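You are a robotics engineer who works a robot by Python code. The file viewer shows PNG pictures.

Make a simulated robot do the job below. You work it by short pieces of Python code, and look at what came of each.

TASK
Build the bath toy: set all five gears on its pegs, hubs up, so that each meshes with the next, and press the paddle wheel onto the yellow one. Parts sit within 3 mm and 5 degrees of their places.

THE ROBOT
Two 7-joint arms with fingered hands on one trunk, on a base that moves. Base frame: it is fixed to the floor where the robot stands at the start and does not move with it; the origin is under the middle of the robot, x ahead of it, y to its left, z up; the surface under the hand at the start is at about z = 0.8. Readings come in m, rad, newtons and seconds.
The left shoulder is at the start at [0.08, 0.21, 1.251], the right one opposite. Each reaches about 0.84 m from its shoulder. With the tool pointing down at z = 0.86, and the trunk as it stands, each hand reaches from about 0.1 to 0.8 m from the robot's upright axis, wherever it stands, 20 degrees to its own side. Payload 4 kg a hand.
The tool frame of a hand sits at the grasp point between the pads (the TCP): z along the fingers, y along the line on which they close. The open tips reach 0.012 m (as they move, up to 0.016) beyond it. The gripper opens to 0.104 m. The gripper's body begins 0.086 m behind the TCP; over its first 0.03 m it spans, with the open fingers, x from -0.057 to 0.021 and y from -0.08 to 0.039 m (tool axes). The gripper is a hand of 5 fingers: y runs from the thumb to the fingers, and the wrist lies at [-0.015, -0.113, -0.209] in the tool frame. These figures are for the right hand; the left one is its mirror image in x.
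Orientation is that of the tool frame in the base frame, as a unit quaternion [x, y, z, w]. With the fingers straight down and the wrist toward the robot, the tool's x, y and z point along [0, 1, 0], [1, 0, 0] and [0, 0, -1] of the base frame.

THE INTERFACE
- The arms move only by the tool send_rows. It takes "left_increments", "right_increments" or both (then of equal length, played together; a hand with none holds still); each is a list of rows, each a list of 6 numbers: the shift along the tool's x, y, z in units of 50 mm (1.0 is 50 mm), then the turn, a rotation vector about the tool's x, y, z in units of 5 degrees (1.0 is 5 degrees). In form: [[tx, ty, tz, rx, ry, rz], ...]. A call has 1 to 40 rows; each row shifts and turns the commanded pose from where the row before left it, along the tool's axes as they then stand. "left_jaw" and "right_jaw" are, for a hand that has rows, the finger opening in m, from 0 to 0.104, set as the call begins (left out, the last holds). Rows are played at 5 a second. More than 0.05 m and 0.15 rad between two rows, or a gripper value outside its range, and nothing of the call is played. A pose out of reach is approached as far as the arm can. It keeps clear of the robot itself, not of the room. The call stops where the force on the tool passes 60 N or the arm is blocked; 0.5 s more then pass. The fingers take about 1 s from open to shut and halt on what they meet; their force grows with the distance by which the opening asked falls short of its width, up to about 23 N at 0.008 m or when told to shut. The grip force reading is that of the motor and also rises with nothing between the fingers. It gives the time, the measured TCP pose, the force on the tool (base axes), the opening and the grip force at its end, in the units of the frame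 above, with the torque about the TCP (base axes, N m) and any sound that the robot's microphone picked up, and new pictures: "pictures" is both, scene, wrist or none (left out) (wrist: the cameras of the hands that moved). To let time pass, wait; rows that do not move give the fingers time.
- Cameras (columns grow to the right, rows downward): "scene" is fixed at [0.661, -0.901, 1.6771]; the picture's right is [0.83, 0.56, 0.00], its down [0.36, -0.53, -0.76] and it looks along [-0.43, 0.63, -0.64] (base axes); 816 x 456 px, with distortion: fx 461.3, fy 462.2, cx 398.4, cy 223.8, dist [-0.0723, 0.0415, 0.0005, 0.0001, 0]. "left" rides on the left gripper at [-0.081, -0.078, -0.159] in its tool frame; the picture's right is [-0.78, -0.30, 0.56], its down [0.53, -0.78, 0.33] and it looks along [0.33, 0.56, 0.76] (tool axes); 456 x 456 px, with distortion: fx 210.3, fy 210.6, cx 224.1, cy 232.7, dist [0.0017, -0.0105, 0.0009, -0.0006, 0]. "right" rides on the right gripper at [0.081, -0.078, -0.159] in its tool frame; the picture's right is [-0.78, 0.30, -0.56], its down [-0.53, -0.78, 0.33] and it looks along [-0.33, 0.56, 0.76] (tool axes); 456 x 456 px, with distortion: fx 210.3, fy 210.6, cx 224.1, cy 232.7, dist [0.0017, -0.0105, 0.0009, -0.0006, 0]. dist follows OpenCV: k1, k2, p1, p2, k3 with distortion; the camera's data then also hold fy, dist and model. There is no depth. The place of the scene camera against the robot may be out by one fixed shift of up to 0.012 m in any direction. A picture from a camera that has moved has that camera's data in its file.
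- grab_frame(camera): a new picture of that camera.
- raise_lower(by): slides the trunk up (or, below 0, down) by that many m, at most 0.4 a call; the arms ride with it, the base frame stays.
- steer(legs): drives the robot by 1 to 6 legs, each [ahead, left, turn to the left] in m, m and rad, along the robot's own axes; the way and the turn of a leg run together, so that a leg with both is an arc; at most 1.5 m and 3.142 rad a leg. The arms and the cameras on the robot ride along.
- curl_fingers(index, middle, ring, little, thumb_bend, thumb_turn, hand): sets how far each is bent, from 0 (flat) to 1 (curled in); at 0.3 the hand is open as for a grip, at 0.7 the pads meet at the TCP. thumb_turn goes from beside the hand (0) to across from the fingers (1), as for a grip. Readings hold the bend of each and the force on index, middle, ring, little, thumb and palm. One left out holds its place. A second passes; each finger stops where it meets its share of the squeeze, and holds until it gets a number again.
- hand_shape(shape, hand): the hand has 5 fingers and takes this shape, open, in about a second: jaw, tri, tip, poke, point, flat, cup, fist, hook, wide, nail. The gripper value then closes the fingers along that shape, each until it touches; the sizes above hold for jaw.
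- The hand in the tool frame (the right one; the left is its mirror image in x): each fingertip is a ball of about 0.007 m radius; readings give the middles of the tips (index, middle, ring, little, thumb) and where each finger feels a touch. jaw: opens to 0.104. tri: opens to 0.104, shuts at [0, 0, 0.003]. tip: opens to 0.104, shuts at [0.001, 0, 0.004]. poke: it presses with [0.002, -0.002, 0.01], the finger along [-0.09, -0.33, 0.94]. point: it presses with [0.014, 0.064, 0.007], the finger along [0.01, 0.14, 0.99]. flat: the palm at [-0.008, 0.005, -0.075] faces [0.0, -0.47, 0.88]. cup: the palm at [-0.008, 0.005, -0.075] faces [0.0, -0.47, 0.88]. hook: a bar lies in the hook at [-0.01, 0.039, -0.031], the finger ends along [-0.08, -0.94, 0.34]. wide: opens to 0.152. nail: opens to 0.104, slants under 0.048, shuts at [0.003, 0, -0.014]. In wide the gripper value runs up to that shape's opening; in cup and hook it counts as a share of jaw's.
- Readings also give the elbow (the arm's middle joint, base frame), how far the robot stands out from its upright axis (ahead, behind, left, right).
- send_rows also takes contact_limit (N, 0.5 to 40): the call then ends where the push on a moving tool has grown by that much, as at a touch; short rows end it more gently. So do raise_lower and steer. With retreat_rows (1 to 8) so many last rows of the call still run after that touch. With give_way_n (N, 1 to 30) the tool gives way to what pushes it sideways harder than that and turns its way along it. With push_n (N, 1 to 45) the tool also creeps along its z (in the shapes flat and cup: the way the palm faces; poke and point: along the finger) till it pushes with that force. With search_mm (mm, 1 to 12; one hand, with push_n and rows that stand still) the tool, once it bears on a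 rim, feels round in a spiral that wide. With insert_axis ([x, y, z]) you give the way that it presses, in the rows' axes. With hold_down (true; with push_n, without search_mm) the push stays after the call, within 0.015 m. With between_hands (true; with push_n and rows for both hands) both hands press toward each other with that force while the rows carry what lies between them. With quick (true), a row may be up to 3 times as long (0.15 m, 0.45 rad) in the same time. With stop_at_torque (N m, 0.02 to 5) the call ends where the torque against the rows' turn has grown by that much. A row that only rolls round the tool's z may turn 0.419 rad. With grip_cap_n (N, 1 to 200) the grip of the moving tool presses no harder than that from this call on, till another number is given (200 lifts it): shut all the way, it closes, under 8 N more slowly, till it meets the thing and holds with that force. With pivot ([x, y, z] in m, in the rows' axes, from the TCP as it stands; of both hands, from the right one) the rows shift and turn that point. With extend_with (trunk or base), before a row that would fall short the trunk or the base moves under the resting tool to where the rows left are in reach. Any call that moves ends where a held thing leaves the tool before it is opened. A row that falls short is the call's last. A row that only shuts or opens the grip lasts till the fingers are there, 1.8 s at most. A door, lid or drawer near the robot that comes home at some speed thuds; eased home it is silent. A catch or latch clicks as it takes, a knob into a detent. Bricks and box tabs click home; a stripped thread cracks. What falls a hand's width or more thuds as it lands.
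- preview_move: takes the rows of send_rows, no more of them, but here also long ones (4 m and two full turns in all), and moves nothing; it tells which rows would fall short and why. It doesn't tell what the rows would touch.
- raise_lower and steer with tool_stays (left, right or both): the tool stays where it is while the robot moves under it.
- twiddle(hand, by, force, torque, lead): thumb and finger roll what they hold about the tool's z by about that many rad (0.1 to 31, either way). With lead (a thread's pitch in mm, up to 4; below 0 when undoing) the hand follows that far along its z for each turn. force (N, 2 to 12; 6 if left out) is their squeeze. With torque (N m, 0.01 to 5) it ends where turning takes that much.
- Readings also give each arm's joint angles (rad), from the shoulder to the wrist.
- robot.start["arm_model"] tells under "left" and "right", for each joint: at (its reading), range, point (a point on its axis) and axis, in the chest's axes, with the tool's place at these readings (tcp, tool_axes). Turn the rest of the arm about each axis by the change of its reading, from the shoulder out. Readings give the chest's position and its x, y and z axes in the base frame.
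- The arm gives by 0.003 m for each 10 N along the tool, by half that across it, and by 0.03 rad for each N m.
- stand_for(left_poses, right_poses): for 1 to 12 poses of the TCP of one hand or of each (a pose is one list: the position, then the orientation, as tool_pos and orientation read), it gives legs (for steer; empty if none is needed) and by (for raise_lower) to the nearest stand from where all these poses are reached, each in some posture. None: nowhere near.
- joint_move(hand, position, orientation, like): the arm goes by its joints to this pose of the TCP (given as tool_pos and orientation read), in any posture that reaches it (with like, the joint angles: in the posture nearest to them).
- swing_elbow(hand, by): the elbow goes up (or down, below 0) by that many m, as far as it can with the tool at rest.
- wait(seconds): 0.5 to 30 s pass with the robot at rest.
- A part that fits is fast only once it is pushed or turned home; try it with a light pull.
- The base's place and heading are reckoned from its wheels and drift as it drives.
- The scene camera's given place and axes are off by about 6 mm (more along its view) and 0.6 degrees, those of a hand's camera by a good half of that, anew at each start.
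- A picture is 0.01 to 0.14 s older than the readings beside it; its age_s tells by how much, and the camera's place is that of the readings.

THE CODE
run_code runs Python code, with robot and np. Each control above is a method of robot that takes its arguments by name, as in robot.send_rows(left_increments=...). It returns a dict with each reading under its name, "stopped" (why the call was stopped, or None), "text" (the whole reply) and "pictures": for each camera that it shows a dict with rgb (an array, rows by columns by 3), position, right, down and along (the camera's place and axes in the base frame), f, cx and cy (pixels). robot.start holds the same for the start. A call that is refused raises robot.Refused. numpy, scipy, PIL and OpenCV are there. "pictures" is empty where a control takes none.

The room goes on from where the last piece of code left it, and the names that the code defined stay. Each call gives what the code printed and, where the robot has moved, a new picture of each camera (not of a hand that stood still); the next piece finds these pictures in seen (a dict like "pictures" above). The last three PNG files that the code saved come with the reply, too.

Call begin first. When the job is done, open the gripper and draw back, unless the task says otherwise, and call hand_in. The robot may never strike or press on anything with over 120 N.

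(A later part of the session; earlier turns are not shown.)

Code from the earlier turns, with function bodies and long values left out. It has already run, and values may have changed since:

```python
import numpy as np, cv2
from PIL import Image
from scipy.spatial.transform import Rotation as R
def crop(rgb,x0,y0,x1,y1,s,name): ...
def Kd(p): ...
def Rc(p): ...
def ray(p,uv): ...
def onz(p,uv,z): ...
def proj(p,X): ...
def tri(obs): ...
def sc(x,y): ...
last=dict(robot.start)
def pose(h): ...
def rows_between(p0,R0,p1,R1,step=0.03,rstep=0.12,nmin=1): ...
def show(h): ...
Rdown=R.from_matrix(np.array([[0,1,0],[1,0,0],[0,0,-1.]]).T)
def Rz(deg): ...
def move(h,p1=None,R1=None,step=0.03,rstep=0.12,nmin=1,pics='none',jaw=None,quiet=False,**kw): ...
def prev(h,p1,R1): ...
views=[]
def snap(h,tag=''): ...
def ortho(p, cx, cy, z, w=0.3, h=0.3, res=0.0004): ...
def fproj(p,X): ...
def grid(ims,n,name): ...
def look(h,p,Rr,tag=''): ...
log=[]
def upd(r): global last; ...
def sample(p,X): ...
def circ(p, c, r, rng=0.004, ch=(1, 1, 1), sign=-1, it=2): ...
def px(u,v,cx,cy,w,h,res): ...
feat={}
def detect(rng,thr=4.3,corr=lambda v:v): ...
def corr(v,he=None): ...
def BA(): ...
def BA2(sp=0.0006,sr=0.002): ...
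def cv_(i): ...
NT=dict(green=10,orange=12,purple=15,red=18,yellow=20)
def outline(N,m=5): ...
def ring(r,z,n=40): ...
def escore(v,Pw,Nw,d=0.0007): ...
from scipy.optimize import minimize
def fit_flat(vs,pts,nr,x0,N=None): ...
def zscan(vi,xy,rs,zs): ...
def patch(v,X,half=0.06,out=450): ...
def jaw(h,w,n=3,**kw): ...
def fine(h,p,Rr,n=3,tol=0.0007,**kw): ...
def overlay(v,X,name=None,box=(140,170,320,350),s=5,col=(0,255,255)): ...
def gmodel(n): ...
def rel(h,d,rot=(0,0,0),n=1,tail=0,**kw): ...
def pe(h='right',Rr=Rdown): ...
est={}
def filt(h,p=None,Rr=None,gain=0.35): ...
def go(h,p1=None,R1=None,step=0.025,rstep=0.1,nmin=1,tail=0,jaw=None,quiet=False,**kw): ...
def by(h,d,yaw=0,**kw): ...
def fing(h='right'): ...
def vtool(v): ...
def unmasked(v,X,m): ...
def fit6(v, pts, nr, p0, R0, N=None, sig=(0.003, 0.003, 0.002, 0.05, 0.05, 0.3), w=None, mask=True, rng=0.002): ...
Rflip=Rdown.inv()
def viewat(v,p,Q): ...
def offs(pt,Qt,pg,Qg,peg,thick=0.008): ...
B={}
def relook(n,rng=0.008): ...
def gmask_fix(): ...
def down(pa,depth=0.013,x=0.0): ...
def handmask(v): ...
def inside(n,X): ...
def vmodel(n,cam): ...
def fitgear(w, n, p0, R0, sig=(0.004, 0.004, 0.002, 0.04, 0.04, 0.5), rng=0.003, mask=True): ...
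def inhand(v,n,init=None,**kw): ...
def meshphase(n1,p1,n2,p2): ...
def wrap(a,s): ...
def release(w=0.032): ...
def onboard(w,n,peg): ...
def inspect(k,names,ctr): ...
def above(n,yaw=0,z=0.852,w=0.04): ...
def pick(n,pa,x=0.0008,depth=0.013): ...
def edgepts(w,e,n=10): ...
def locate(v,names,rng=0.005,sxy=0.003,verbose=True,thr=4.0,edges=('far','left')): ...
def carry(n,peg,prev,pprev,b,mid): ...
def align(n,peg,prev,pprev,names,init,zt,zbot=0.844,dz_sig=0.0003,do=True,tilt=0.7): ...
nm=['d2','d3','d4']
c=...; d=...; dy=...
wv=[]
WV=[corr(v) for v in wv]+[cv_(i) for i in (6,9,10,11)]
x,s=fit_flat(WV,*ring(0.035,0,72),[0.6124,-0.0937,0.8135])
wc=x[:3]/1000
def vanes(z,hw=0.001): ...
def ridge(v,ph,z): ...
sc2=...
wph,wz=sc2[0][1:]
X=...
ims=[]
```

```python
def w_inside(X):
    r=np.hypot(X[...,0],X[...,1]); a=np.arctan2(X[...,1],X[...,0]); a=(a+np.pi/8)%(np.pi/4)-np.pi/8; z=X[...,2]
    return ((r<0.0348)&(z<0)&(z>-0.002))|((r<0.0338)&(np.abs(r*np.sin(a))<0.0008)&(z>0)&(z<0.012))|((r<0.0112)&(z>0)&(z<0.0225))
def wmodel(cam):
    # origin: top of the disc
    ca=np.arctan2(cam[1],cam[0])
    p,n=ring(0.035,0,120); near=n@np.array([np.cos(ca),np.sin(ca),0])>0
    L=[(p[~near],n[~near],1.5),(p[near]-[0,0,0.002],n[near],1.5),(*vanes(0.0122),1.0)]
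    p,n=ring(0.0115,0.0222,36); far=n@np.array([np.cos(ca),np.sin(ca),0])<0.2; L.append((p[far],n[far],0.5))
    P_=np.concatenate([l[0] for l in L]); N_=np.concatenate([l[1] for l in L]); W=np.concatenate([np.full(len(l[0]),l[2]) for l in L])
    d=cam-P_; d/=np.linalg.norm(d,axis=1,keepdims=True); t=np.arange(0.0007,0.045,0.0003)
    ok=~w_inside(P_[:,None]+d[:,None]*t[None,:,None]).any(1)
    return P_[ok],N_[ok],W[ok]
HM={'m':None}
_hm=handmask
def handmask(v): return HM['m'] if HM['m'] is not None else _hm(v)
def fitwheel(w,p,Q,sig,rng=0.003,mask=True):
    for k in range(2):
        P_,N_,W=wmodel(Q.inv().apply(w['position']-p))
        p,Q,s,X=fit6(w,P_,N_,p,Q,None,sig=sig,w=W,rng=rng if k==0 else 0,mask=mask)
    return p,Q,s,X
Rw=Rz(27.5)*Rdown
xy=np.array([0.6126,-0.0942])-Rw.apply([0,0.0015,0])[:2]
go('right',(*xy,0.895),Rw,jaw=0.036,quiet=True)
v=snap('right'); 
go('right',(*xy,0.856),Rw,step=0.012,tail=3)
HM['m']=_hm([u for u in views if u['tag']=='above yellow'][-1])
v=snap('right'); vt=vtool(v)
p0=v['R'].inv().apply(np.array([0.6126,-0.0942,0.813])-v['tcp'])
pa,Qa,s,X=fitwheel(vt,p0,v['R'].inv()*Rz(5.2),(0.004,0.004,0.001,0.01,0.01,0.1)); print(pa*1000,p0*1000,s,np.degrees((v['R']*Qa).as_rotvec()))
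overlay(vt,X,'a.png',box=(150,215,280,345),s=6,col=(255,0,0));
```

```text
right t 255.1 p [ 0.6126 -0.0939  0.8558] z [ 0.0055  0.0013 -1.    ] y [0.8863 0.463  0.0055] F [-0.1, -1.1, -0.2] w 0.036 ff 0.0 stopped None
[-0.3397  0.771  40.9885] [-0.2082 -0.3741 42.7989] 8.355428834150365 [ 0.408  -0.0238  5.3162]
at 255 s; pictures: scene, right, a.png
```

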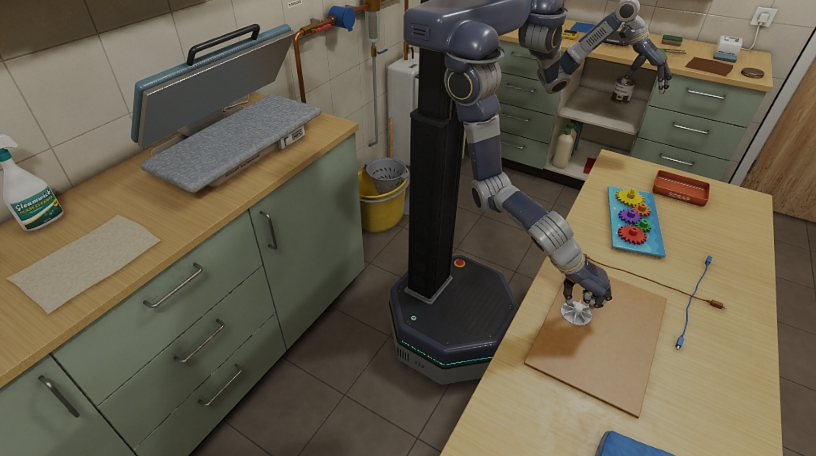

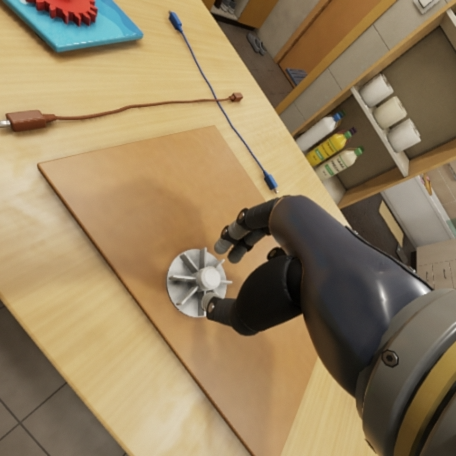

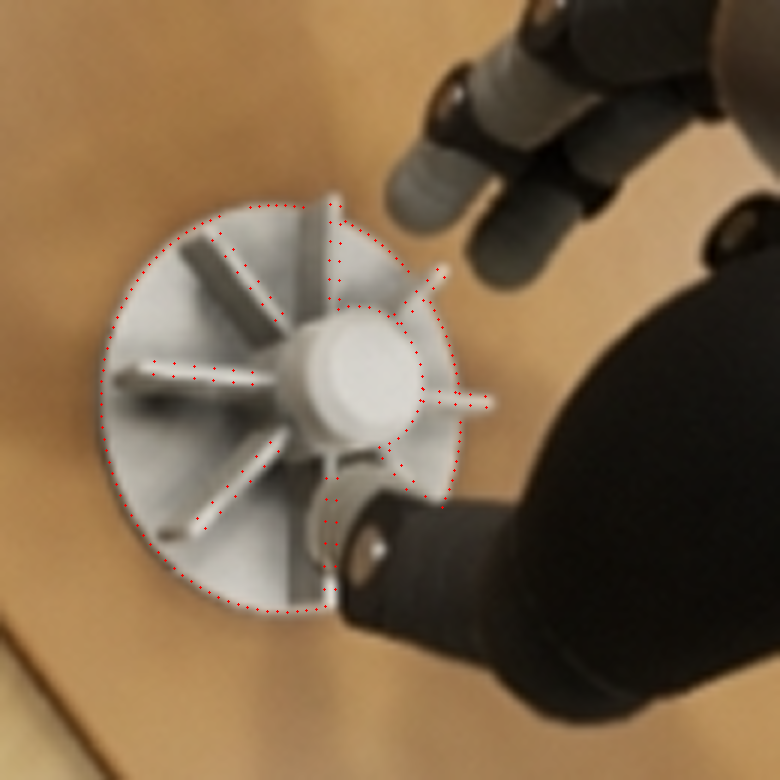

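```python
d=est['right'][1].apply(pa-np.array([0.0002,0.0015,0.020]))
by('right',(d[0],d[1],0),quiet=True,jaw=0.03,tail=2)
by('right',(0,0,d[2]-0.002),step=0.0015,contact_limit=2.5); fing()
by('right',(0,0,0.0008),quiet=True)
for w_ in (0.023,0.019,0.0155,0.012):
    jaw('right',w_,n=3,grip_cap_n=200); fing()
v0=snap('right'); overlay(v0,None,'a.png',box=(150,215,280,345),s=6);
```

```text
right t 260.1 p [ 0.6126 -0.0951  0.8376] z [ 0.0082  0.002  -1.    ] y [0.8858 0.4639 0.0082] F [-0.4, 0.3, 0.9] w 0.0301 ff 0.1 stopped stopped in row 16 (right hand): the force on the tool changed by as much as was asked; the commanded pose now lies on the row's line, as far along as the tool got
w 0.0301 ff 0.1 [0.8, 0.3, 0.0, 0.0, 0.0, 0.0] tips [[0.0075, 0.0218, 0.0039], [-0.0086, 0.0219, 0.0039], [0.0001, -0.0227, 0.003]] touch [[0.01, 0.0234, 0.0115], [-0.0081, 0.0197, 0.0121], None, None, None] F [-0.4, 0.3, 0.9]
w 0.0237 ff 0.1 [0.0, 0.1, 0.1, 0.0, 0.0, 0.1] tips [[0.0087, 0.019, 0.0045], [-0.009, 0.0189, 0.0036], [0.0003, -0.0196, 0.0027]] touch [[0.01, 0.0234, 0.0115], [-0.0081, 0.0197, 0.0121], None, None, None] F [0.8, -0.8, 0.4]
w 0.0172 ff 2.1 [1.2, 1.2, 0.0, 0.1, 2.3, 0.0] tips [[0.0096, 0.0149, 0.0032], [-0.0089, 0.0146, 0.0036], [0.0003, -0.0154, 0.0028]] touch [[0.006, 0.0098, 0.0044], [-0.0065, 0.0102, 0.0046], None, None, [0.001, -0.01, 0.0031]] F [-1.1, 1.1, -0.5]
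w 0.0175 ff 5.4 [1.5, 1.7, 0.0, 0.0, 2.7, 0.0] tips [[0.009, 0.0156, 0.0044], [-0.0089, 0.0146, 0.0036], [0.0003, -0.0154, 0.0028]] touch [[0.0062, 0.0097, 0.0042], [-0.0058, 0.0099, 0.0042], None, None, [0.0011, -0.0098, 0.0037]] F [0.1, 0.1, -0.4]
w 0.0156 ff 10.6 [5.4, 5.9, 0.0, 0.0, 11.0, 0.1] tips [[0.0088, 0.0135, 0.0034], [-0.01, 0.0144, 0.0042], [-0.0002, -0.0141, 0.0025]] touch [[0.0077, 0.01, 0.0037], [-0.0063, 0.0103, 0.0038], None, None, [-0.0001, -0.0087, 0.0029]] F [-0.3, -0.9, 0.6]
at 266 s; pictures: scene, right, a.png
```

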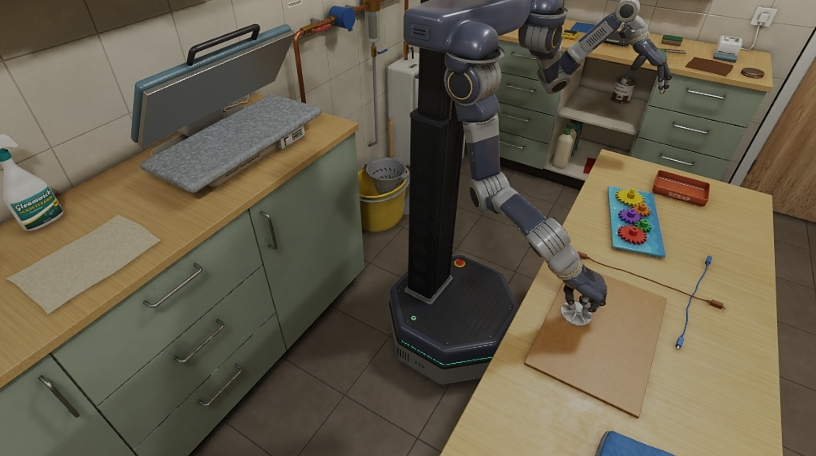

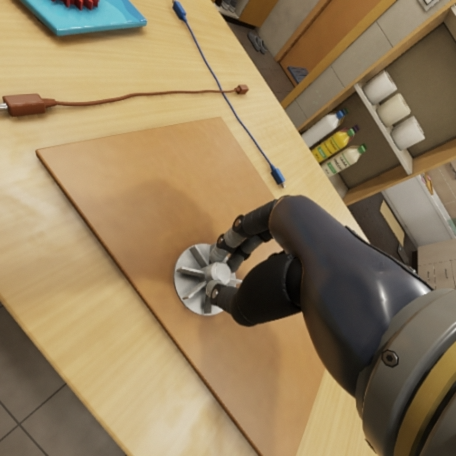

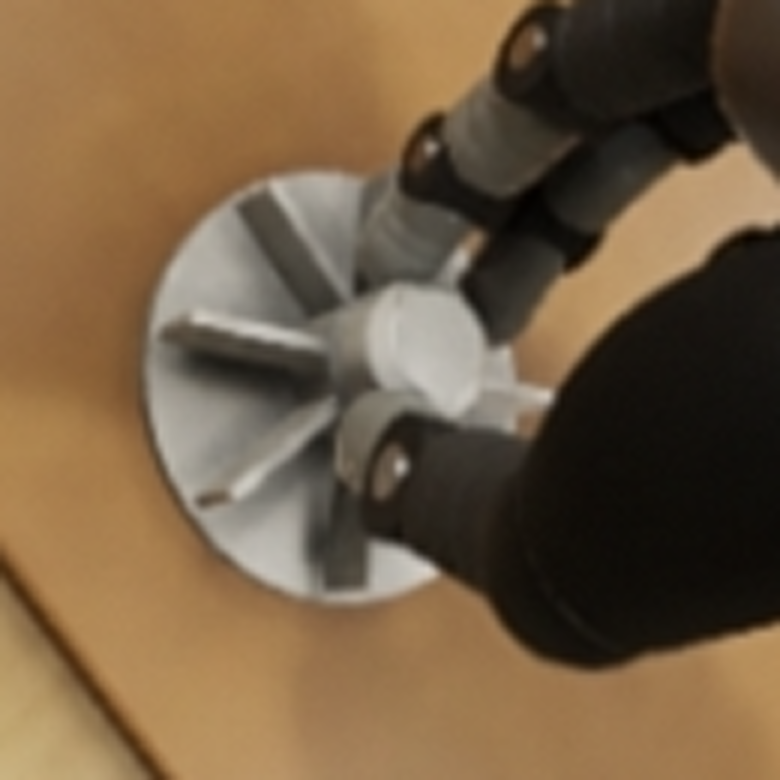

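```python
HM['m']=_hm([u for u in views if u['tag']=='purple lifted'][-1])
def winhand(v,p,Q,zs=0.002,rng=0.002):
    vt=vtool(v); p,Q,s,X=fitwheel(vt,np.array(p),Q,(0.004,0.004,zs,0.03,0.03,0.1),rng)
    print('wheel in tool',(p*1000).round(2),'axis',Q.apply([0,0,1]),'phase',np.degrees((Rflip.inv()*Q).as_rotvec()[2]).round(1),'score',round(s,2))
    return p,Q,overlay(vt,X,box=(150,215,280,345),s=5,col=(255,0,0))
a=winhand(v0,[0,0.002,0.0245],Qa)
by('right',(0,0,0.02),step=0.004,tail=3); fing()
v=snap('right'); b=winhand(v,a[0],a[1])
grid([a[2],b[2]],2,'a.png')
```

```text
wheel in tool [ 0.71  1.16 20.87] axis [-0.0195  0.0509 -0.9985] phase -24.4 score 8.62
right t 267.5 p [ 0.611  -0.0945  0.8576] z [ 0.0055  0.0013 -1.    ] y [0.8863 0.463  0.0055] F [-1.0, -0.4, -0.2] w 0.0158 ff 10.3 stopped None
w 0.0158 ff 10.3 [4.3, 5.7, 0.0, 0.0, 8.9, 0.2] tips [[0.0088, 0.0135, 0.0034], [-0.0076, 0.0144, 0.0036], [-0.0001, -0.0144, 0.0017]] touch [[0.0063, 0.01, 0.0042], [-0.0051, 0.01, 0.0037], None, None, [-0.0008, -0.009, 0.0029]] F [-1.0, -0.4, -0.2]
wheel in tool [ 1.44  0.57 20.7 ] axis [-0.0213  0.0575 -0.9981] phase -24.6 score 8.47
at 268 s; pictures: scene, right, a.png
```

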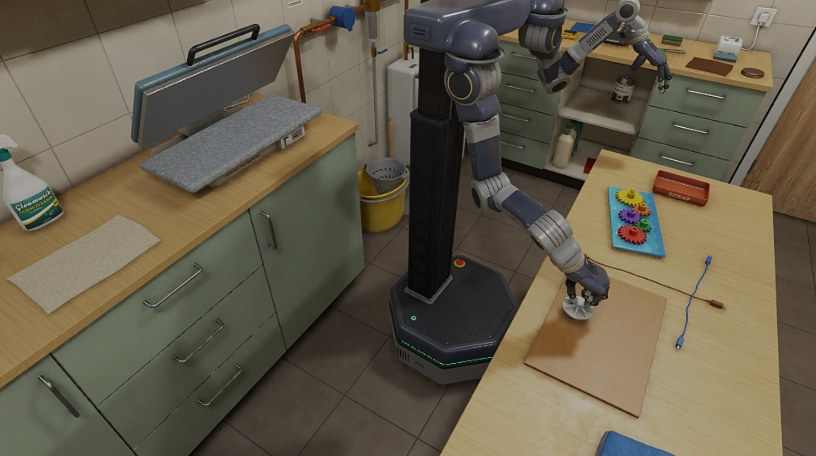

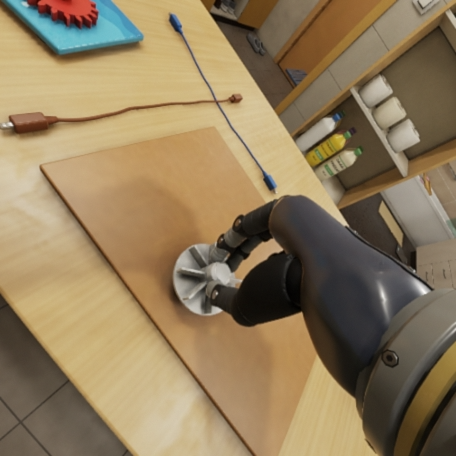

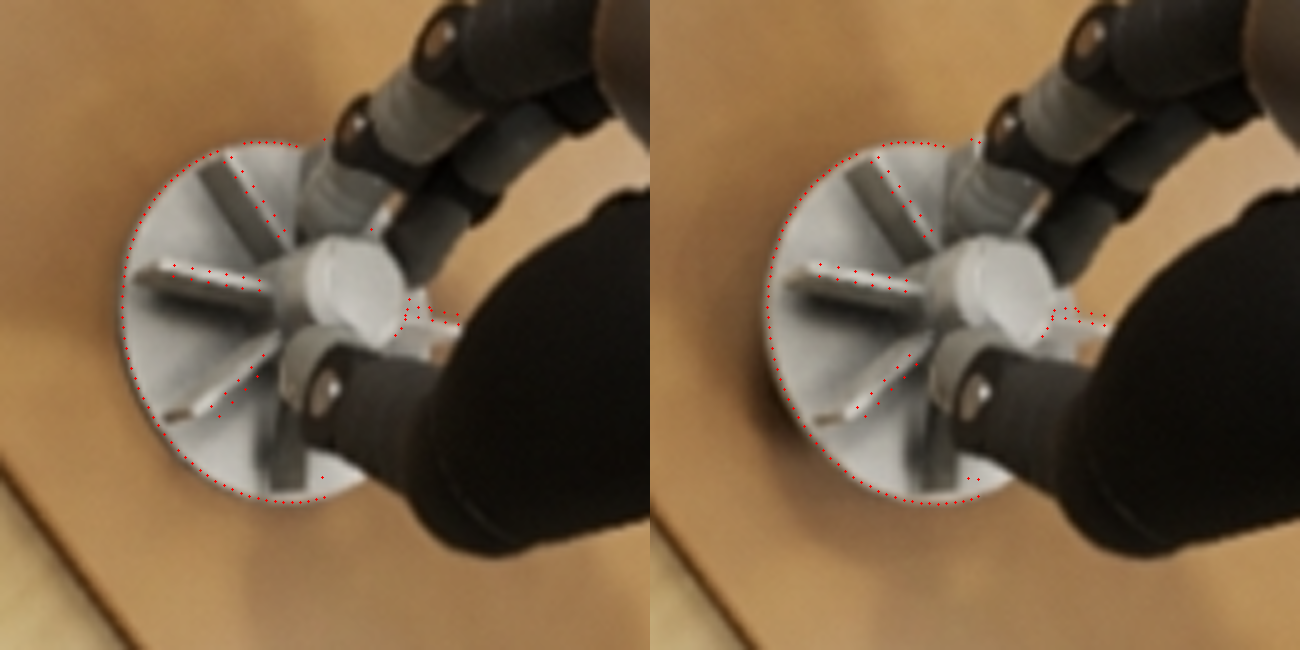

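```python
def wmodel(cam):
    ca=np.arctan2(cam[1],cam[0])
    L=[(*ring(0.035,0,120),1.0),(*vanes(0.0122),1.0)]
    p,n=ring(0.0115,0.0222,36); far=n@np.array([np.cos(ca),np.sin(ca),0])<0.2; L.append((p[far],n[far],0.5))
    P_=np.concatenate([l[0] for l in L]); N_=np.concatenate([l[1] for l in L]); W=np.concatenate([np.full(len(l[0]),l[2]) for l in L])
    d=cam-P_; d/=np.linalg.norm(d,axis=1,keepdims=True); t=np.arange(0.0007,0.045,0.0003)
    ok=~w_inside(P_[:,None]+d[:,None]*t[None,:,None]).any(1)
    return P_[ok],N_[ok],W[ok]
def fitwheel(w,p,Q,sig,rng=0.003,mask=True):
    m=handmask(w) if mask else np.zeros((456,456),bool)
    def rs(Q,p):
        P_,N_=vanes(0.0122,0); P_=Q.apply(P_)+p; N_=Q.apply(N_); ok=unmasked(w,P_,m)
        return (sample(w,P_[ok])[0]-sample(w,P_[ok]+N_[ok]*0.002)[0]).mean()
    for k in range(3):
        ph=max(np.arange(-12,12.1,0.5),key=lambda a:rs(Q*Rz(a),p)); Q=Q*Rz(ph)
        P_,N_,W=wmodel(Q.inv().apply(w['position']-p))
        p,Q,s,X=fit6(w,P_,N_,p,Q,None,sig=sig,w=W,rng=rng if k==0 else 0,mask=mask)
    return p,Q,s,X
Q0=Rflip*Rz(-29)
a=winhand(v,[0,0.002,0.0245],Q0,zs=0.0002); b=winhand(v,[0,0.002,0.0245],Q0)
grid([a[2],b[2]],2,'a.png')
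```

```text
wheel in tool [ 1.06  1.12 24.18] axis [-0.0282  0.035  -0.999 ] phase -26.1 score 8.2
wheel in tool [ 1.5   0.47 21.11] axis [-0.0193  0.0048 -0.9998] phase -27.0 score 8.45
at 268 s; pictures: a.png
```

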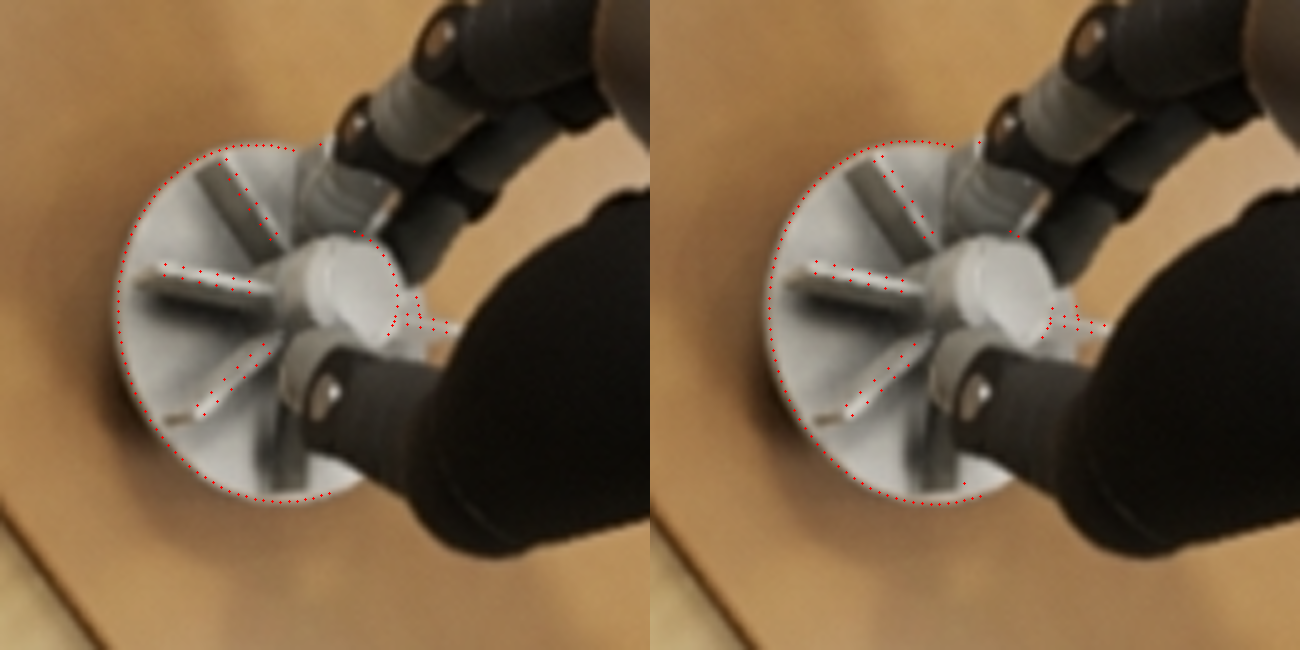

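```python
vflat=views[-3]; print(vflat['tcp'],v0['tcp'],v['tcp'])
WD=dict(r=0.035,vz=0.0122,kz=0.0222,kr=0.0115,hw=0.001)
def wmodel(cam):
    ca=np.arctan2(cam[1],cam[0])
    L=[(*ring(WD['r'],0,120),1.0),(*vanes(WD['vz'],WD['hw']),1.0)]
    p,n=ring(WD['kr'],WD['kz'],36); far=n@np.array([np.cos(ca),np.sin(ca),0])<0.2; L.append((p[far],n[far],1.0))
    P_=np.concatenate([l[0] for l in L]); N_=np.concatenate([l[1] for l in L]); W=np.concatenate([np.full(len(l[0]),l[2]) for l in L])
    d=cam-P_; d/=np.linalg.norm(d,axis=1,keepdims=True); t=np.arange(0.0007,0.045,0.0003)
    ok=~w_inside(P_[:,None]+d[:,None]*t[None,:,None]).any(1)
    return P_[ok],N_[ok],W[ok]
# each flat view: disc centre from the ring alone at the known height, then vane and knob heights
for nme,u,msk in [('wv0',wv[0],0),('wv1',wv[1],0),('wv2',wv[2],0),('flat',vflat,1),('v0',v0,2)]:
    w=corr(u); m=[np.zeros((456,456),bool),_hm([q for q in views if q['tag']=='above yellow'][-1]),HM['m']][msk]
    P_,N_=ring(1,0,120); ca=w['position']-wc; ok=unmasked(w,P_*0.035+wc,m)
    f=lambda y:-escore(w,P_[ok]*y[2]/1000+[y[0]/1000,y[1]/1000,0.813],N_[ok],0.0006).mean()
    y=min((minimize(f,[612.6+dx,-94.2+dy,35],method='Nelder-Mead',options=dict(initial_simplex=np.array([612.6+dx,-94.2+dy,35])+np.r_[np.zeros((1,3)),np.eye(3)*.7])) for dx in(-1,1) for dy in (-1,1)),key=lambda o:o.fun).x
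    c_=np.array([y[0],y[1],0])/1000
    def rs(ph,z):
        P_,N_=vanes(z,0); P_=Rz(ph).apply(P_)+c_; N_=Rz(ph).apply(N_); ok=unmasked(w,P_,m)
        return (sample(w,P_[ok])[0]-sample(w,P_[ok]+N_[ok]*0.002)[0]).mean()
    bb=max(((rs(ph,z),ph,z) for ph in np.arange(-4,9,0.5) for z in np.arange(0.82,0.832,0.00025)))
    print(nme,y.round(2),np.round(bb,4),'in tool',(u['R'].inv().apply(c_+[0,0,0.813]-u['tcp'])*1000).round(2))
```

```text
[ 0.6126 -0.0939  0.8558] [ 0.6115 -0.0955  0.836 ] [ 0.611  -0.0945  0.8576]
wv0 [613.38 -94.45  35.34] [54.1028  5.5     0.8257] in tool [ 57.58 -45.66  72.27]
wv1 [612.67 -94.01  35.23] [51.3626  5.5     0.8257] in tool [-11.04 -47.63  78.77]
wv2 [614.22 -92.04  35.33] [53.9623  5.5     0.8255] in tool [70.58 12.68 71.87]
flat [615.16 -94.4   35.37] [39.4273  5.5     0.8257] in tool [-1.57  1.8  42.81]
v0 [614.73 -95.03  35.42] [44.4671  0.      0.826 ] in tool [-1.04  2.95 23.02]
at 268 s; pictures: none, as the robot has not moved
```

```python
WD.update(r=0.0353,vz=0.0127,kz=0.023,hw=0.0012)
go('right',(0.612,-0.09,0.92),step=0.015,quiet=True)
Rw=Rz(35)*Rdown; pw=np.array([-0.0006,0.0026,0.0235])
xy=feat['P5']['X'][:2]-Rw.apply(pw)[:2]-[0.001,0]
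go('right',(*xy,0.92),Rw,quiet=True); go('right',(*xy,0.895),step=0.01,tail=3); fing()
v=snap('right')
a=winhand(v,pw,Rflip*Rz(-28),zs=0.0002,rng=0.001)
pt,Qt=locate(v,nm); d=offs(pt,Qt,a[0],a[1],'P5',0.002)
Image.fromarray(a[2]).save('a.png')
```

```text
right t 275.5 p [0.6081 0.4398 0.8956] z [-0.0079  0.0064 -0.9999] y [ 0.8209  0.571  -0.0029] F [-0.8, 0.2, -0.7] w 0.0159 ff 10.8 stopped None
w 0.0159 ff 10.8 [4.6, 5.5, 0.0, 0.0, 8.8, 0.0] tips [[0.0074, 0.0144, 0.0041], [-0.009, 0.0141, 0.0041], [-0.0004, -0.0156, 0.0016]] touch [[0.0059, 0.0095, 0.0042], [-0.0074, 0.0103, 0.0042], None, None, [0.0004, -0.0087, 0.0028]] F [-0.8, 0.2, -0.7]
wheel in tool [-0.66  1.37 23.51] axis [-0.0118 -0.0089 -0.9999] phase -27.8 score 8.58
locate: corr [ 0.4 -1.  -0.1  0.4 -1.2  1.3] {'d2': 0.1, 'd3': 0.18, 'd4': 0.13} edges [-0.4 -0.4  0.4  0.4  0.3  0.2  0.2  0.1  0.1 -0.1 -0.  -0.1]
peg - hole (mm) [ 1.21 -0.09] bottom z 0.87 axis [ 0.0062 -0.0216  0.9997]
at 276 s; pictures: scene, right, a.png
```

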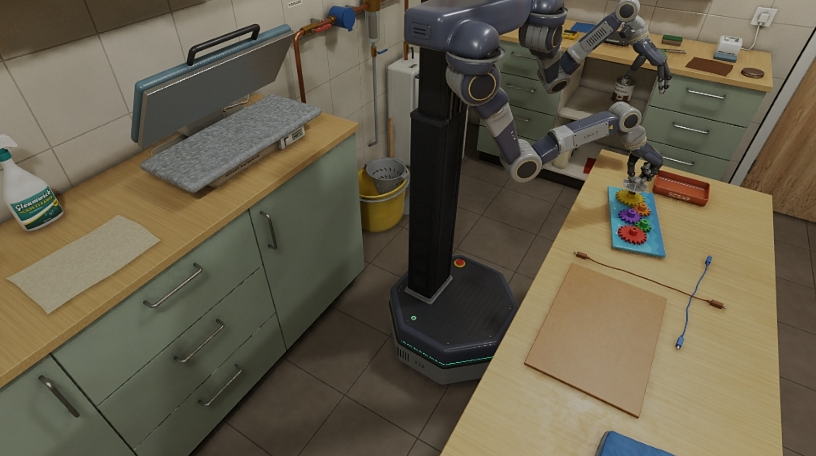

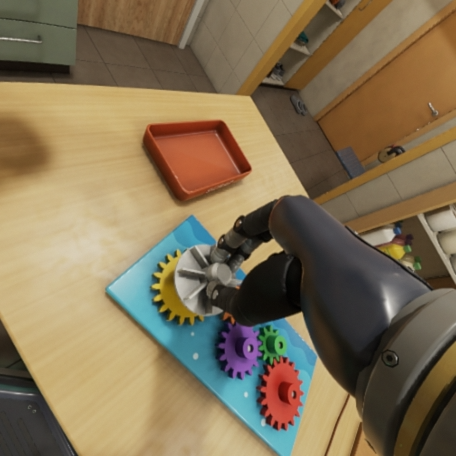

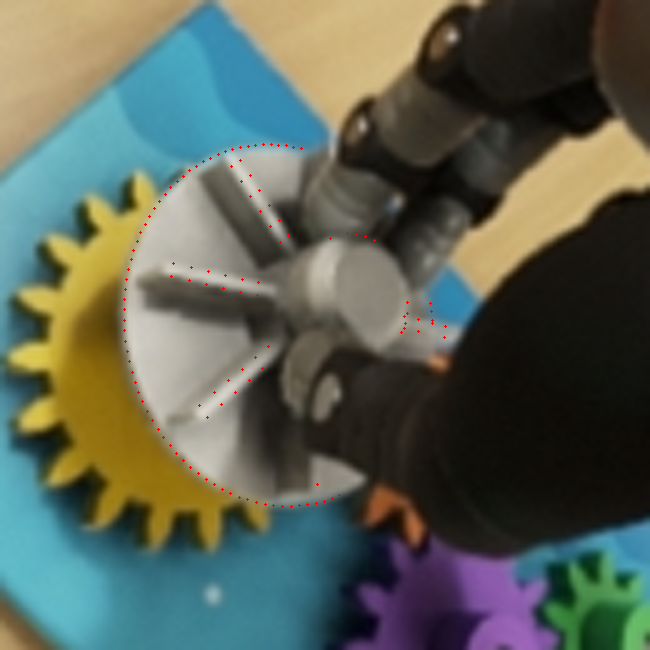

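```python
bias=np.array([-0.0002,0.0003,0])
d=offs(pt,Qt,a[0]+bias,a[1],'P5',0.002)
ax=(Qt*a[1]).apply([0,0,1]); dR=R.from_rotvec(np.cross(ax,[0,0,1])*0.5); o=Qt.apply(a[0]); p0,R0=est['right']
go('right',p0+o-dR.apply(o)+[d[0],d[1],0.8605-(0.819-d[2])],dR*R0,step=0.003,tail=3,contact_limit=3)
v=snap('right'); a=winhand(v,[*a[0][:2],0.0235],a[1],zs=0.0002,rng=0.001)
pt,Qt=locate(v,nm); d=offs(pt,Qt,a[0]+bias,a[1],'P5',0.002)
by('right',(d[0],d[1],0),tail=2,quiet=True)
r=by('right',(0,0,-0.019),step=0.001,contact_limit=3.5); fing()
v=snap('right'); a=winhand(v,[*a[0][:2],0.0235],a[1],zs=0.0002,rng=0.001)
pt,Qt=locate(v,nm); d=offs(pt,Qt,a[0]+bias,a[1],'P5',0.002)
Image.fromarray(a[2]).save('a.png')
```

```text
peg - hole (mm) [ 0.85 -0.09] bottom z 0.87 axis [ 0.0062 -0.0216  0.9997]
right t 277.1 p [0.608  0.4391 0.8845] z [-0.0011 -0.0107 -0.9999] y [ 0.821  0.571 -0.007] F [0.1, -0.2, -0.4] w 0.0153 ff 10.1 stopped None
wheel in tool [-0.49  1.45 23.46] axis [-0.0119 -0.0062 -0.9999] phase -27.7 score 8.55
locate: corr [ 1.6 -0.7  0.5 -0.4 -0.7  1.5] {'d2': 0.07, 'd3': 0.12, 'd4': 0.06} edges [-0.2 -0.2]
peg - hole (mm) [-0.39  0.61] bottom z 0.8595 axis [ 0.0021 -0.0023  1.    ]
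>> heard: snap
right t 282.4 p [0.6074 0.4395 0.8709] z [-0.0011 -0.0107 -0.9999] y [ 0.821  0.571 -0.007] F [-0.2, 0.0, 1.1] w 0.0154 ff 10.3 stopped stopped in row 20 (right hand): the force on the tool changed by as much as was asked; the commanded pose now lies on the row's line, as far along as the tool got
w 0.0154 ff 10.3 [5.0, 5.4, 0.0, 0.1, 9.2, 0.0] tips [[0.0074, 0.0144, 0.0041], [-0.0087, 0.0144, 0.0034], [0.0002, -0.0152, 0.0029]] touch [[0.0066, 0.0097, 0.0043], [-0.0062, 0.0099, 0.0035], None, None, [-0.0004, -0.0091, 0.0031]] F [-0.2, 0.0, 1.1]
wheel in tool [-0.07  1.36 23.39] axis [-0.0115  0.0006 -0.9999] phase -29.1 score 8.62
locate: corr [ 1.6 -0.3  0.3 -0.3 -0.4  2.7] {'d2': 0.04, 'd3': 0.09, 'd4': 0.05} edges [ 0.  -0.1 -0. ]
peg - hole (mm) [ 0.55 -0.49] bottom z 0.8458 axis [0.0078 0.0019 1.    ]
at 282 s; pictures: scene, right, a.png
```

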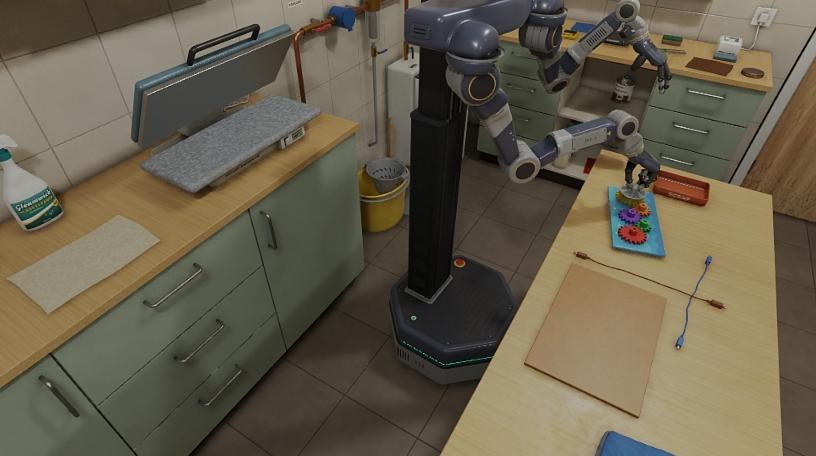

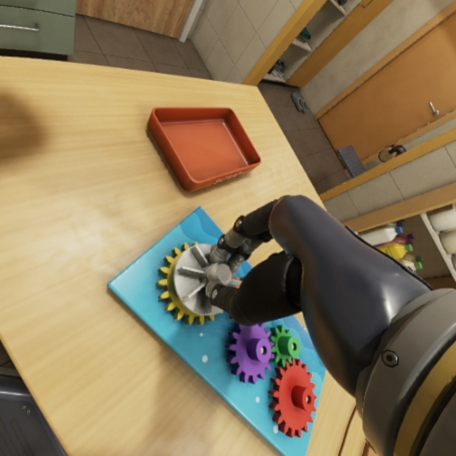

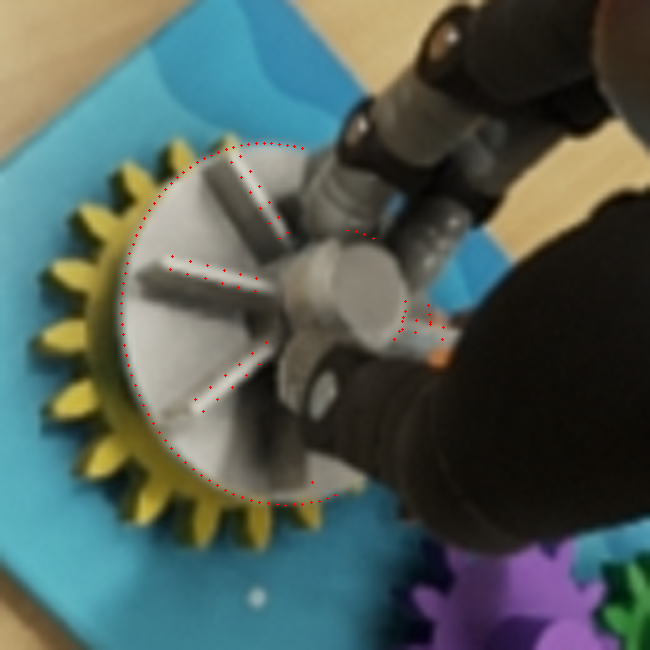

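```python
print([l for l in log[-1]['text'].split('\n') if not l.startswith(('left','right_','chest','robot','stands','trunk'))])
def wstate():
    global a
    v=snap('right'); a=winhand(v,a[0],a[1],zs=0.002,rng=0.001)
    pt,Qt=locate(v,nm); d=offs(pt,Qt,a[0]+bias,a[1],'P5',0.002); print('tcp z',pt[2].round(4)); Image.fromarray(a[2]).save('a.png')
r=by('right',(0,0,-0.008),step=0.0007,contact_limit=14); fing()
wstate()
```

```text
['time: 282.4', "right joints allow a turn about the tool's z of: [1.396, -1.571]", 'heard: snap', "stopped in row 20 (right hand): the force on the tool changed by as much as was asked; the commanded pose now lies on the row's line, as far along as the tool got"]
right t 285.3 p [0.6088 0.4384 0.87  ] z [ 0.0044 -0.0045 -1.    ] y [0.8204 0.5718 0.001 ] F [-1.8, -2.2, 11.8] w 0.0167 ff 14.2 stopped None
w 0.0167 ff 14.2 [5.9, 6.0, 0.0, 0.0, 12.8, 0.1] tips [[0.0074, 0.0144, 0.0041], [-0.0087, 0.0144, 0.0034], [0.0003, -0.0147, 0.0019]] touch [[0.0056, 0.0101, 0.0034], [-0.0066, 0.0104, 0.0037], None, None, [-0.0012, -0.0098, 0.0029]] F [-1.8, -2.2, 11.8]
wheel in tool [-0.05  0.59 22.13] axis [-0.033   0.008  -0.9994] phase -29.0 score 8.75
locate: corr [ 1.5  0.7 -0.7  0.9 -2.2 -0.2] {'d2': 0.04, 'd3': 0.21, 'd4': 0.09} edges [-0.1 -0.1 -0.3 -0.4  0.5  0.4  0.3  0.2  0.2  0.2  0.2  0.   0.   0. ]
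peg - hole (mm) [-0.3  -0.19] bottom z 0.8452 axis [ 0.0188 -0.0189  0.9996]
tcp z 0.8693
at 285 s; pictures: scene, a.png
```

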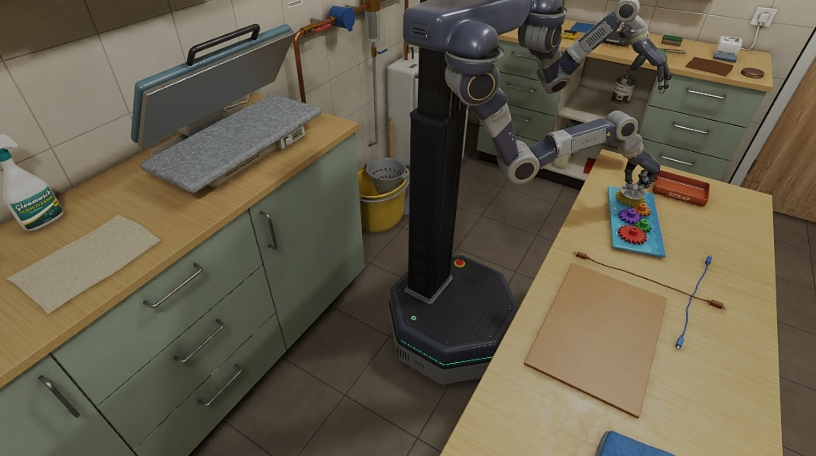

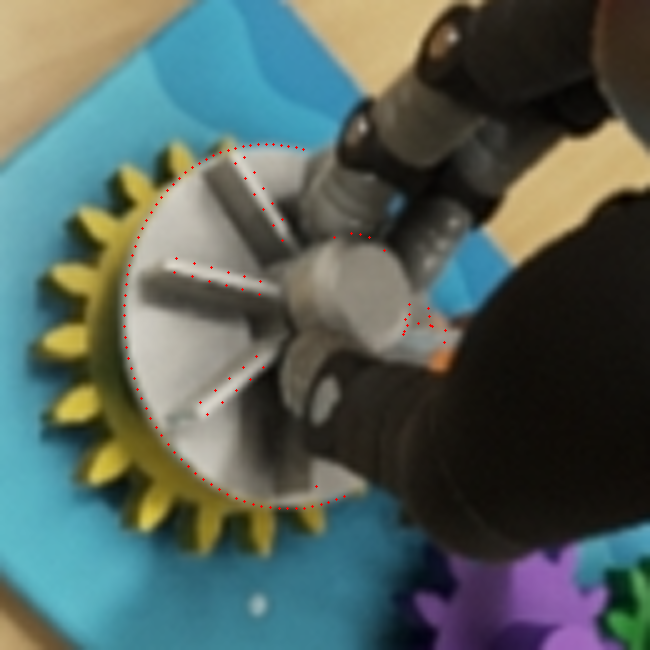

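```python
r=by('right',(0,0,-0.008),step=0.0007,contact_limit=14,tail=2); fing()
wstate()
```

```text
right t 288.2 p [0.6078 0.4407 0.8688] z [ 0.0045 -0.0001 -1.    ] y [0.8168 0.5769 0.0036] F [-3.1, -4.1, 22.6] w 0.0168 ff 13.4 stopped None
w 0.0168 ff 13.4 [11.3, 5.7, 0.1, 0.0, 22.0, 0.0] tips [[0.0088, 0.0131, 0.0027], [-0.01, 0.012, 0.0036], [-0.0012, -0.0148, 0.0022]] touch [[0.0051, 0.0116, 0.0085], [-0.0067, 0.0091, 0.003], None, None, [-0.0027, -0.0124, 0.005]] F [-3.1, -4.1, 22.6]
wheel in tool [-0.25 -0.03 21.4 ] axis [-0.0037  0.0174 -0.9998] phase -28.1 score 8.75
locate: corr [ 2.8 -0.9  0.  -0.9 -0.9  0.7] {'d2': 0.1, 'd3': 0.18, 'd4': 0.1} edges [-0.2 -0.   0.4  0.3  0.3  0.1  0.1  0.1  0.1 -0.1 -0.1 -0.1]
peg - hole (mm) [-0.21 -0.39] bottom z 0.8454 axis [0.011  0.0081 0.9999]
tcp z 0.8688
at 288 s; pictures: scene, a.png
```

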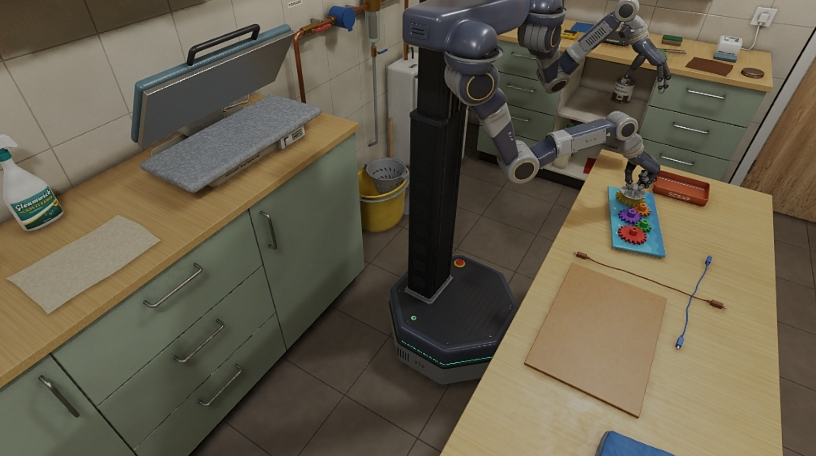

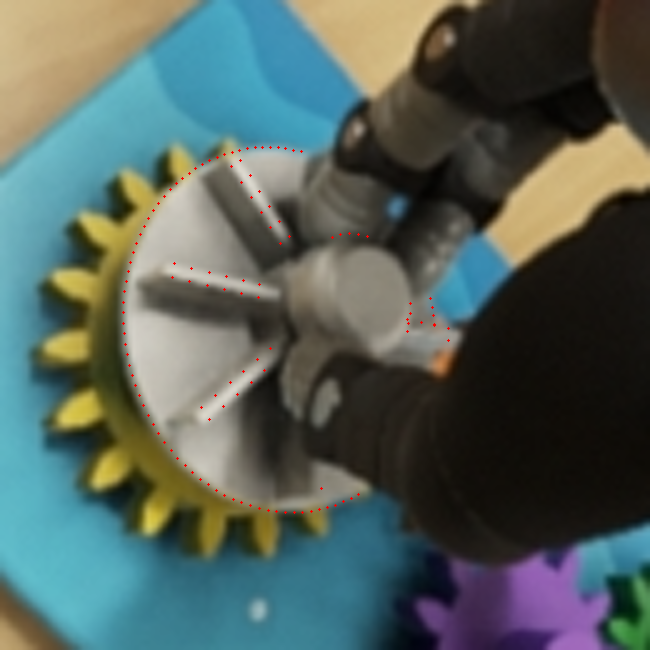

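```python
for k in range(10):
    rel('right',(0,0,0.002),tail=2); print(pe(Rr=Rw),last['right_ft_force'])
    if last['right_ft_force'][2]<2.5: break
filt('right'); fing()
```

```text
[607.3 440.5 868.3  -3.6  -2.6   4. ] [-2.0, -2.4, 19.3]
[607.8 441.  868.5  -3.6  -2.6   4. ] [-2.1, -2.3, 16.7]
[607.6 440.6 868.4  -7.2  -0.8   2.2] [-0.2, -2.0, 14.1]
[607.9 440.7 868.8  -7.2  -0.8   2.2] [0.1, -1.3, 10.4]
[607.6 440.6 868.8  -7.2  -0.8   4. ] [0.0, 0.2, 8.3]
[609.5 439.3 869.4  -9.8   2.8   4. ] [-1.5, 0.6, 6.4]
[608.5 438.7 869.1 -10.6   5.5   4. ] [1.4, 0.5, 3.2]
[608.2 437.6 869.2 -14.2   7.4   4. ] [-0.2, 1.3, 0.5]
w 0.0152 ff 9.8 [5.5, 6.2, 0.0, 0.0, 8.7, 0.0] tips [[0.0089, 0.0135, 0.004], [-0.009, 0.0138, 0.0039], [0.0009, -0.015, 0.0025]] touch [[0.0061, 0.0104, 0.0053], [-0.0063, 0.0096, 0.0041], None, None, [0.0006, -0.0092, 0.0032]] F [-0.2, 1.3, 0.5]
at 295 s; pictures: scene
```

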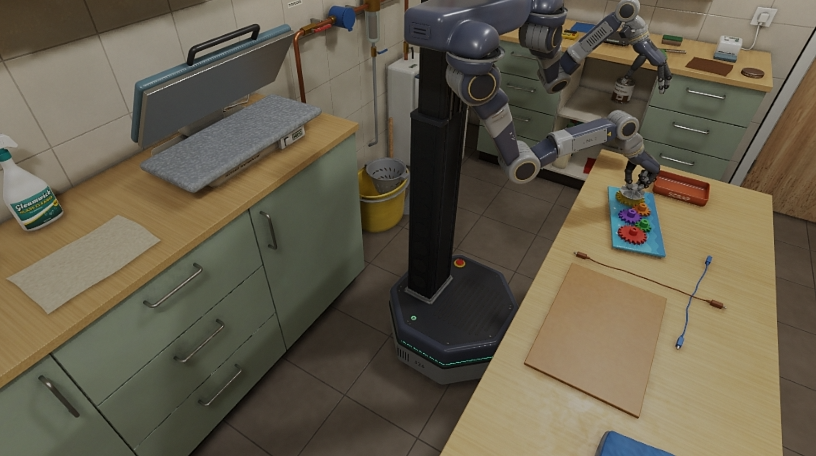

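```python
u0=snap('right')
rel('right',(0,0,0.004),n=4,tail=2,contact_limit=3); print(pe(Rr=Rw),last['right_ft_force'],last['stopped'])
u1=snap('right')
rel('right',(0,0,-0.007),n=9,contact_limit=4); print(pe(Rr=Rw),last['right_ft_force'],last['stopped'])
filt('right')
u2=snap('right')
for u in (u0,u1,u2):
    pt,Qt=locate(u,nm,verbose=False); print('tcp z by the board',pt[2].round(4))
A_=[overlay(u,None,box=(145,225,265,375),s=4) for u in (u0,u1,u2)]
for im in A_: im[::40,::4]=255; im[::4,::40]=255
grid(A_,3,'a.png')
```

```text
[606.4 437.9 874.4 -13.3   4.7   4. ] [0.6, 0.3, 0.0] None
[608.4 439.  870.6 -14.2   7.4   4. ] [0.8, 0.1, 1.1] stopped in row 9 (right hand): the force on the tool changed by as much as was asked; the commanded pose now lies on the row's line, as far along as the tool got
tcp z by the board 0.8695
tcp z by the board 0.8737
tcp z by the board 0.8698
at 300 s; pictures: scene, a.png
```

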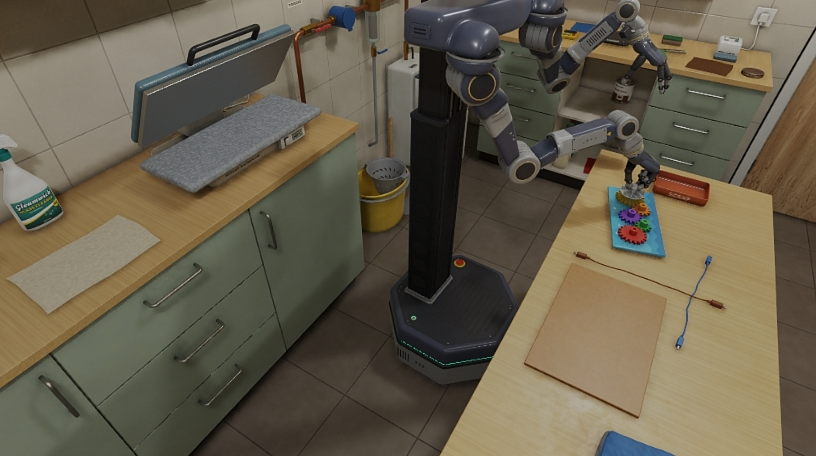

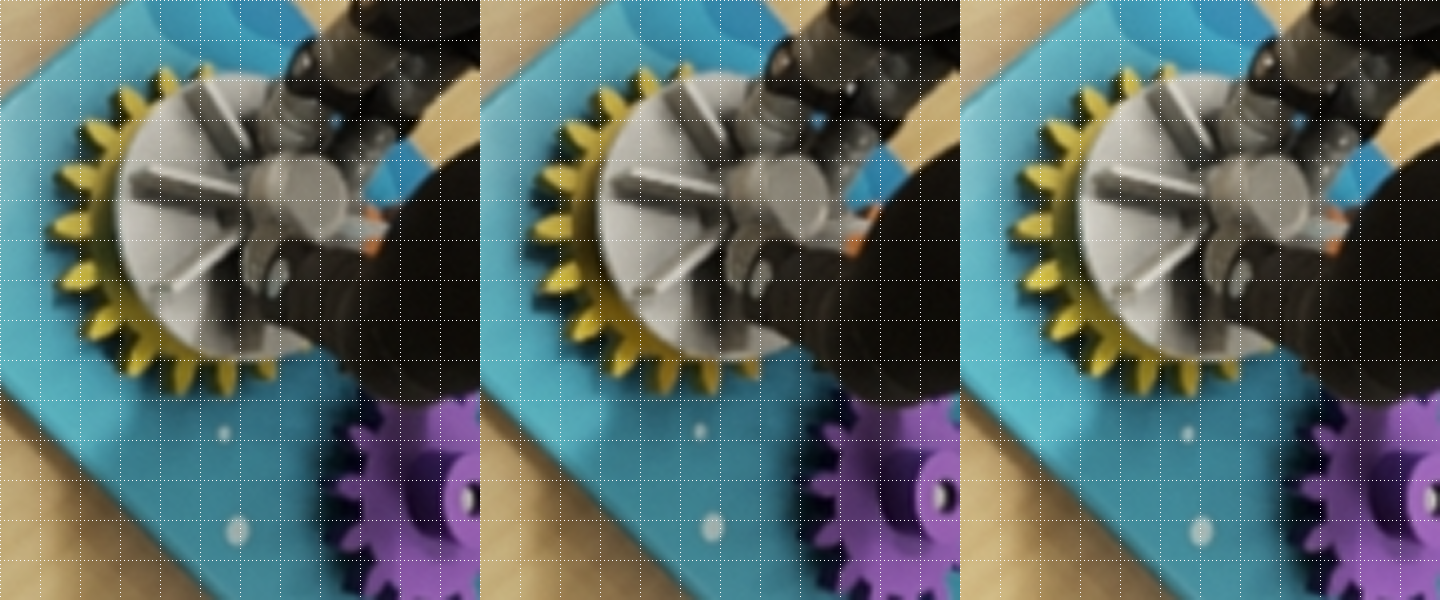

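```python
B0=dict(B)
rows=[[0,0,0,0,0,-0.3]]*12+[[0]*6]*2
r=upd(robot.send_rows(right_increments=rows,pivot=[-0.0002,0.001,0.0],contact_limit=6,pictures='none')); show('right'); print(last['right_ft_torque'])
filt('right')
jaw('right',0.034,n=4); fing()
by('right',(0,0,0.04),step=0.008,quiet=True)
HM['m']=None
go('right',(0.70,0.30,0.94),Rz(20)*Rdown,tail=3)
w=inspect((0,4),nm,(0.65,0.34))
print({k:round(wrap(B[k]-B0[k],360/NT[k]),1) for k in B})
```

```text
right t 303.0 p [0.6053 0.4388 0.8698] z [-0.007  -0.0082 -0.9999] y [ 0.6015  0.7988 -0.0108] F [1.4, 1.0, -0.9] w 0.0155 ff 9.9 stopped None
[0.05, -0.06, 0.0]
w 0.0345 ff 0.0 [0.0, 0.0, 0.0, 0.1, 0.0, 0.1] tips [[0.0085, 0.0243, 0.0043], [-0.0081, 0.0238, 0.0027], [0.0004, -0.0256, 0.0031]] touch [[0.0058, 0.0096, 0.0044], [-0.0069, 0.0098, 0.0036], None, None, [-0.0016, -0.0102, 0.002]] F [0.1, -0.2, 0.1]
right t 308.8 p [0.6998 0.3003 0.9391] z [ 0.0051  0.0038 -1.    ] y [0.94   0.3412 0.0061] F [-0.2, -0.5, -0.7] w 0.0345 ff 0.1 stopped None
locate: corr [ 1.9 -0.5  0.3 -0.5  0.4  3.4] {'d2': 0.16, 'd3': 0.07, 'd4': 0.19} edges [ 0.2  0.3  0.4  0.3  0.2 -0.  -0.1 -0.2 -0.2  0.  -0.5]
red off peg [-0.4 -0.4  7.6] axis [-0.0061 -0.0095  0.9999] phase 0.9 score 7.09
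green off peg [ 0.8 -0.2  7.6] axis [-0.015  -0.0023  0.9999] phase -3.3 score 6.66
purple off peg [ 0.2 -0.5  5.4] axis [-0.0276  0.0045  0.9996] phase -10.6 score 7.98
orange off peg [1.  0.7 5.2] axis [-0.014  -0.0168  0.9998] phase -4.8 score 7.88
red green mesh error deg 7.0
green purple mesh error deg -4.9
purple orange mesh error deg 4.7
{'red': np.float64(5.5), 'green': np.float64(-17.1), 'purple': np.float64(-6.9), 'orange': np.float64(4.0), 'yellow': np.float64(0.0)}
at 309 s; pictures: scene, right, b.png, a.png
```

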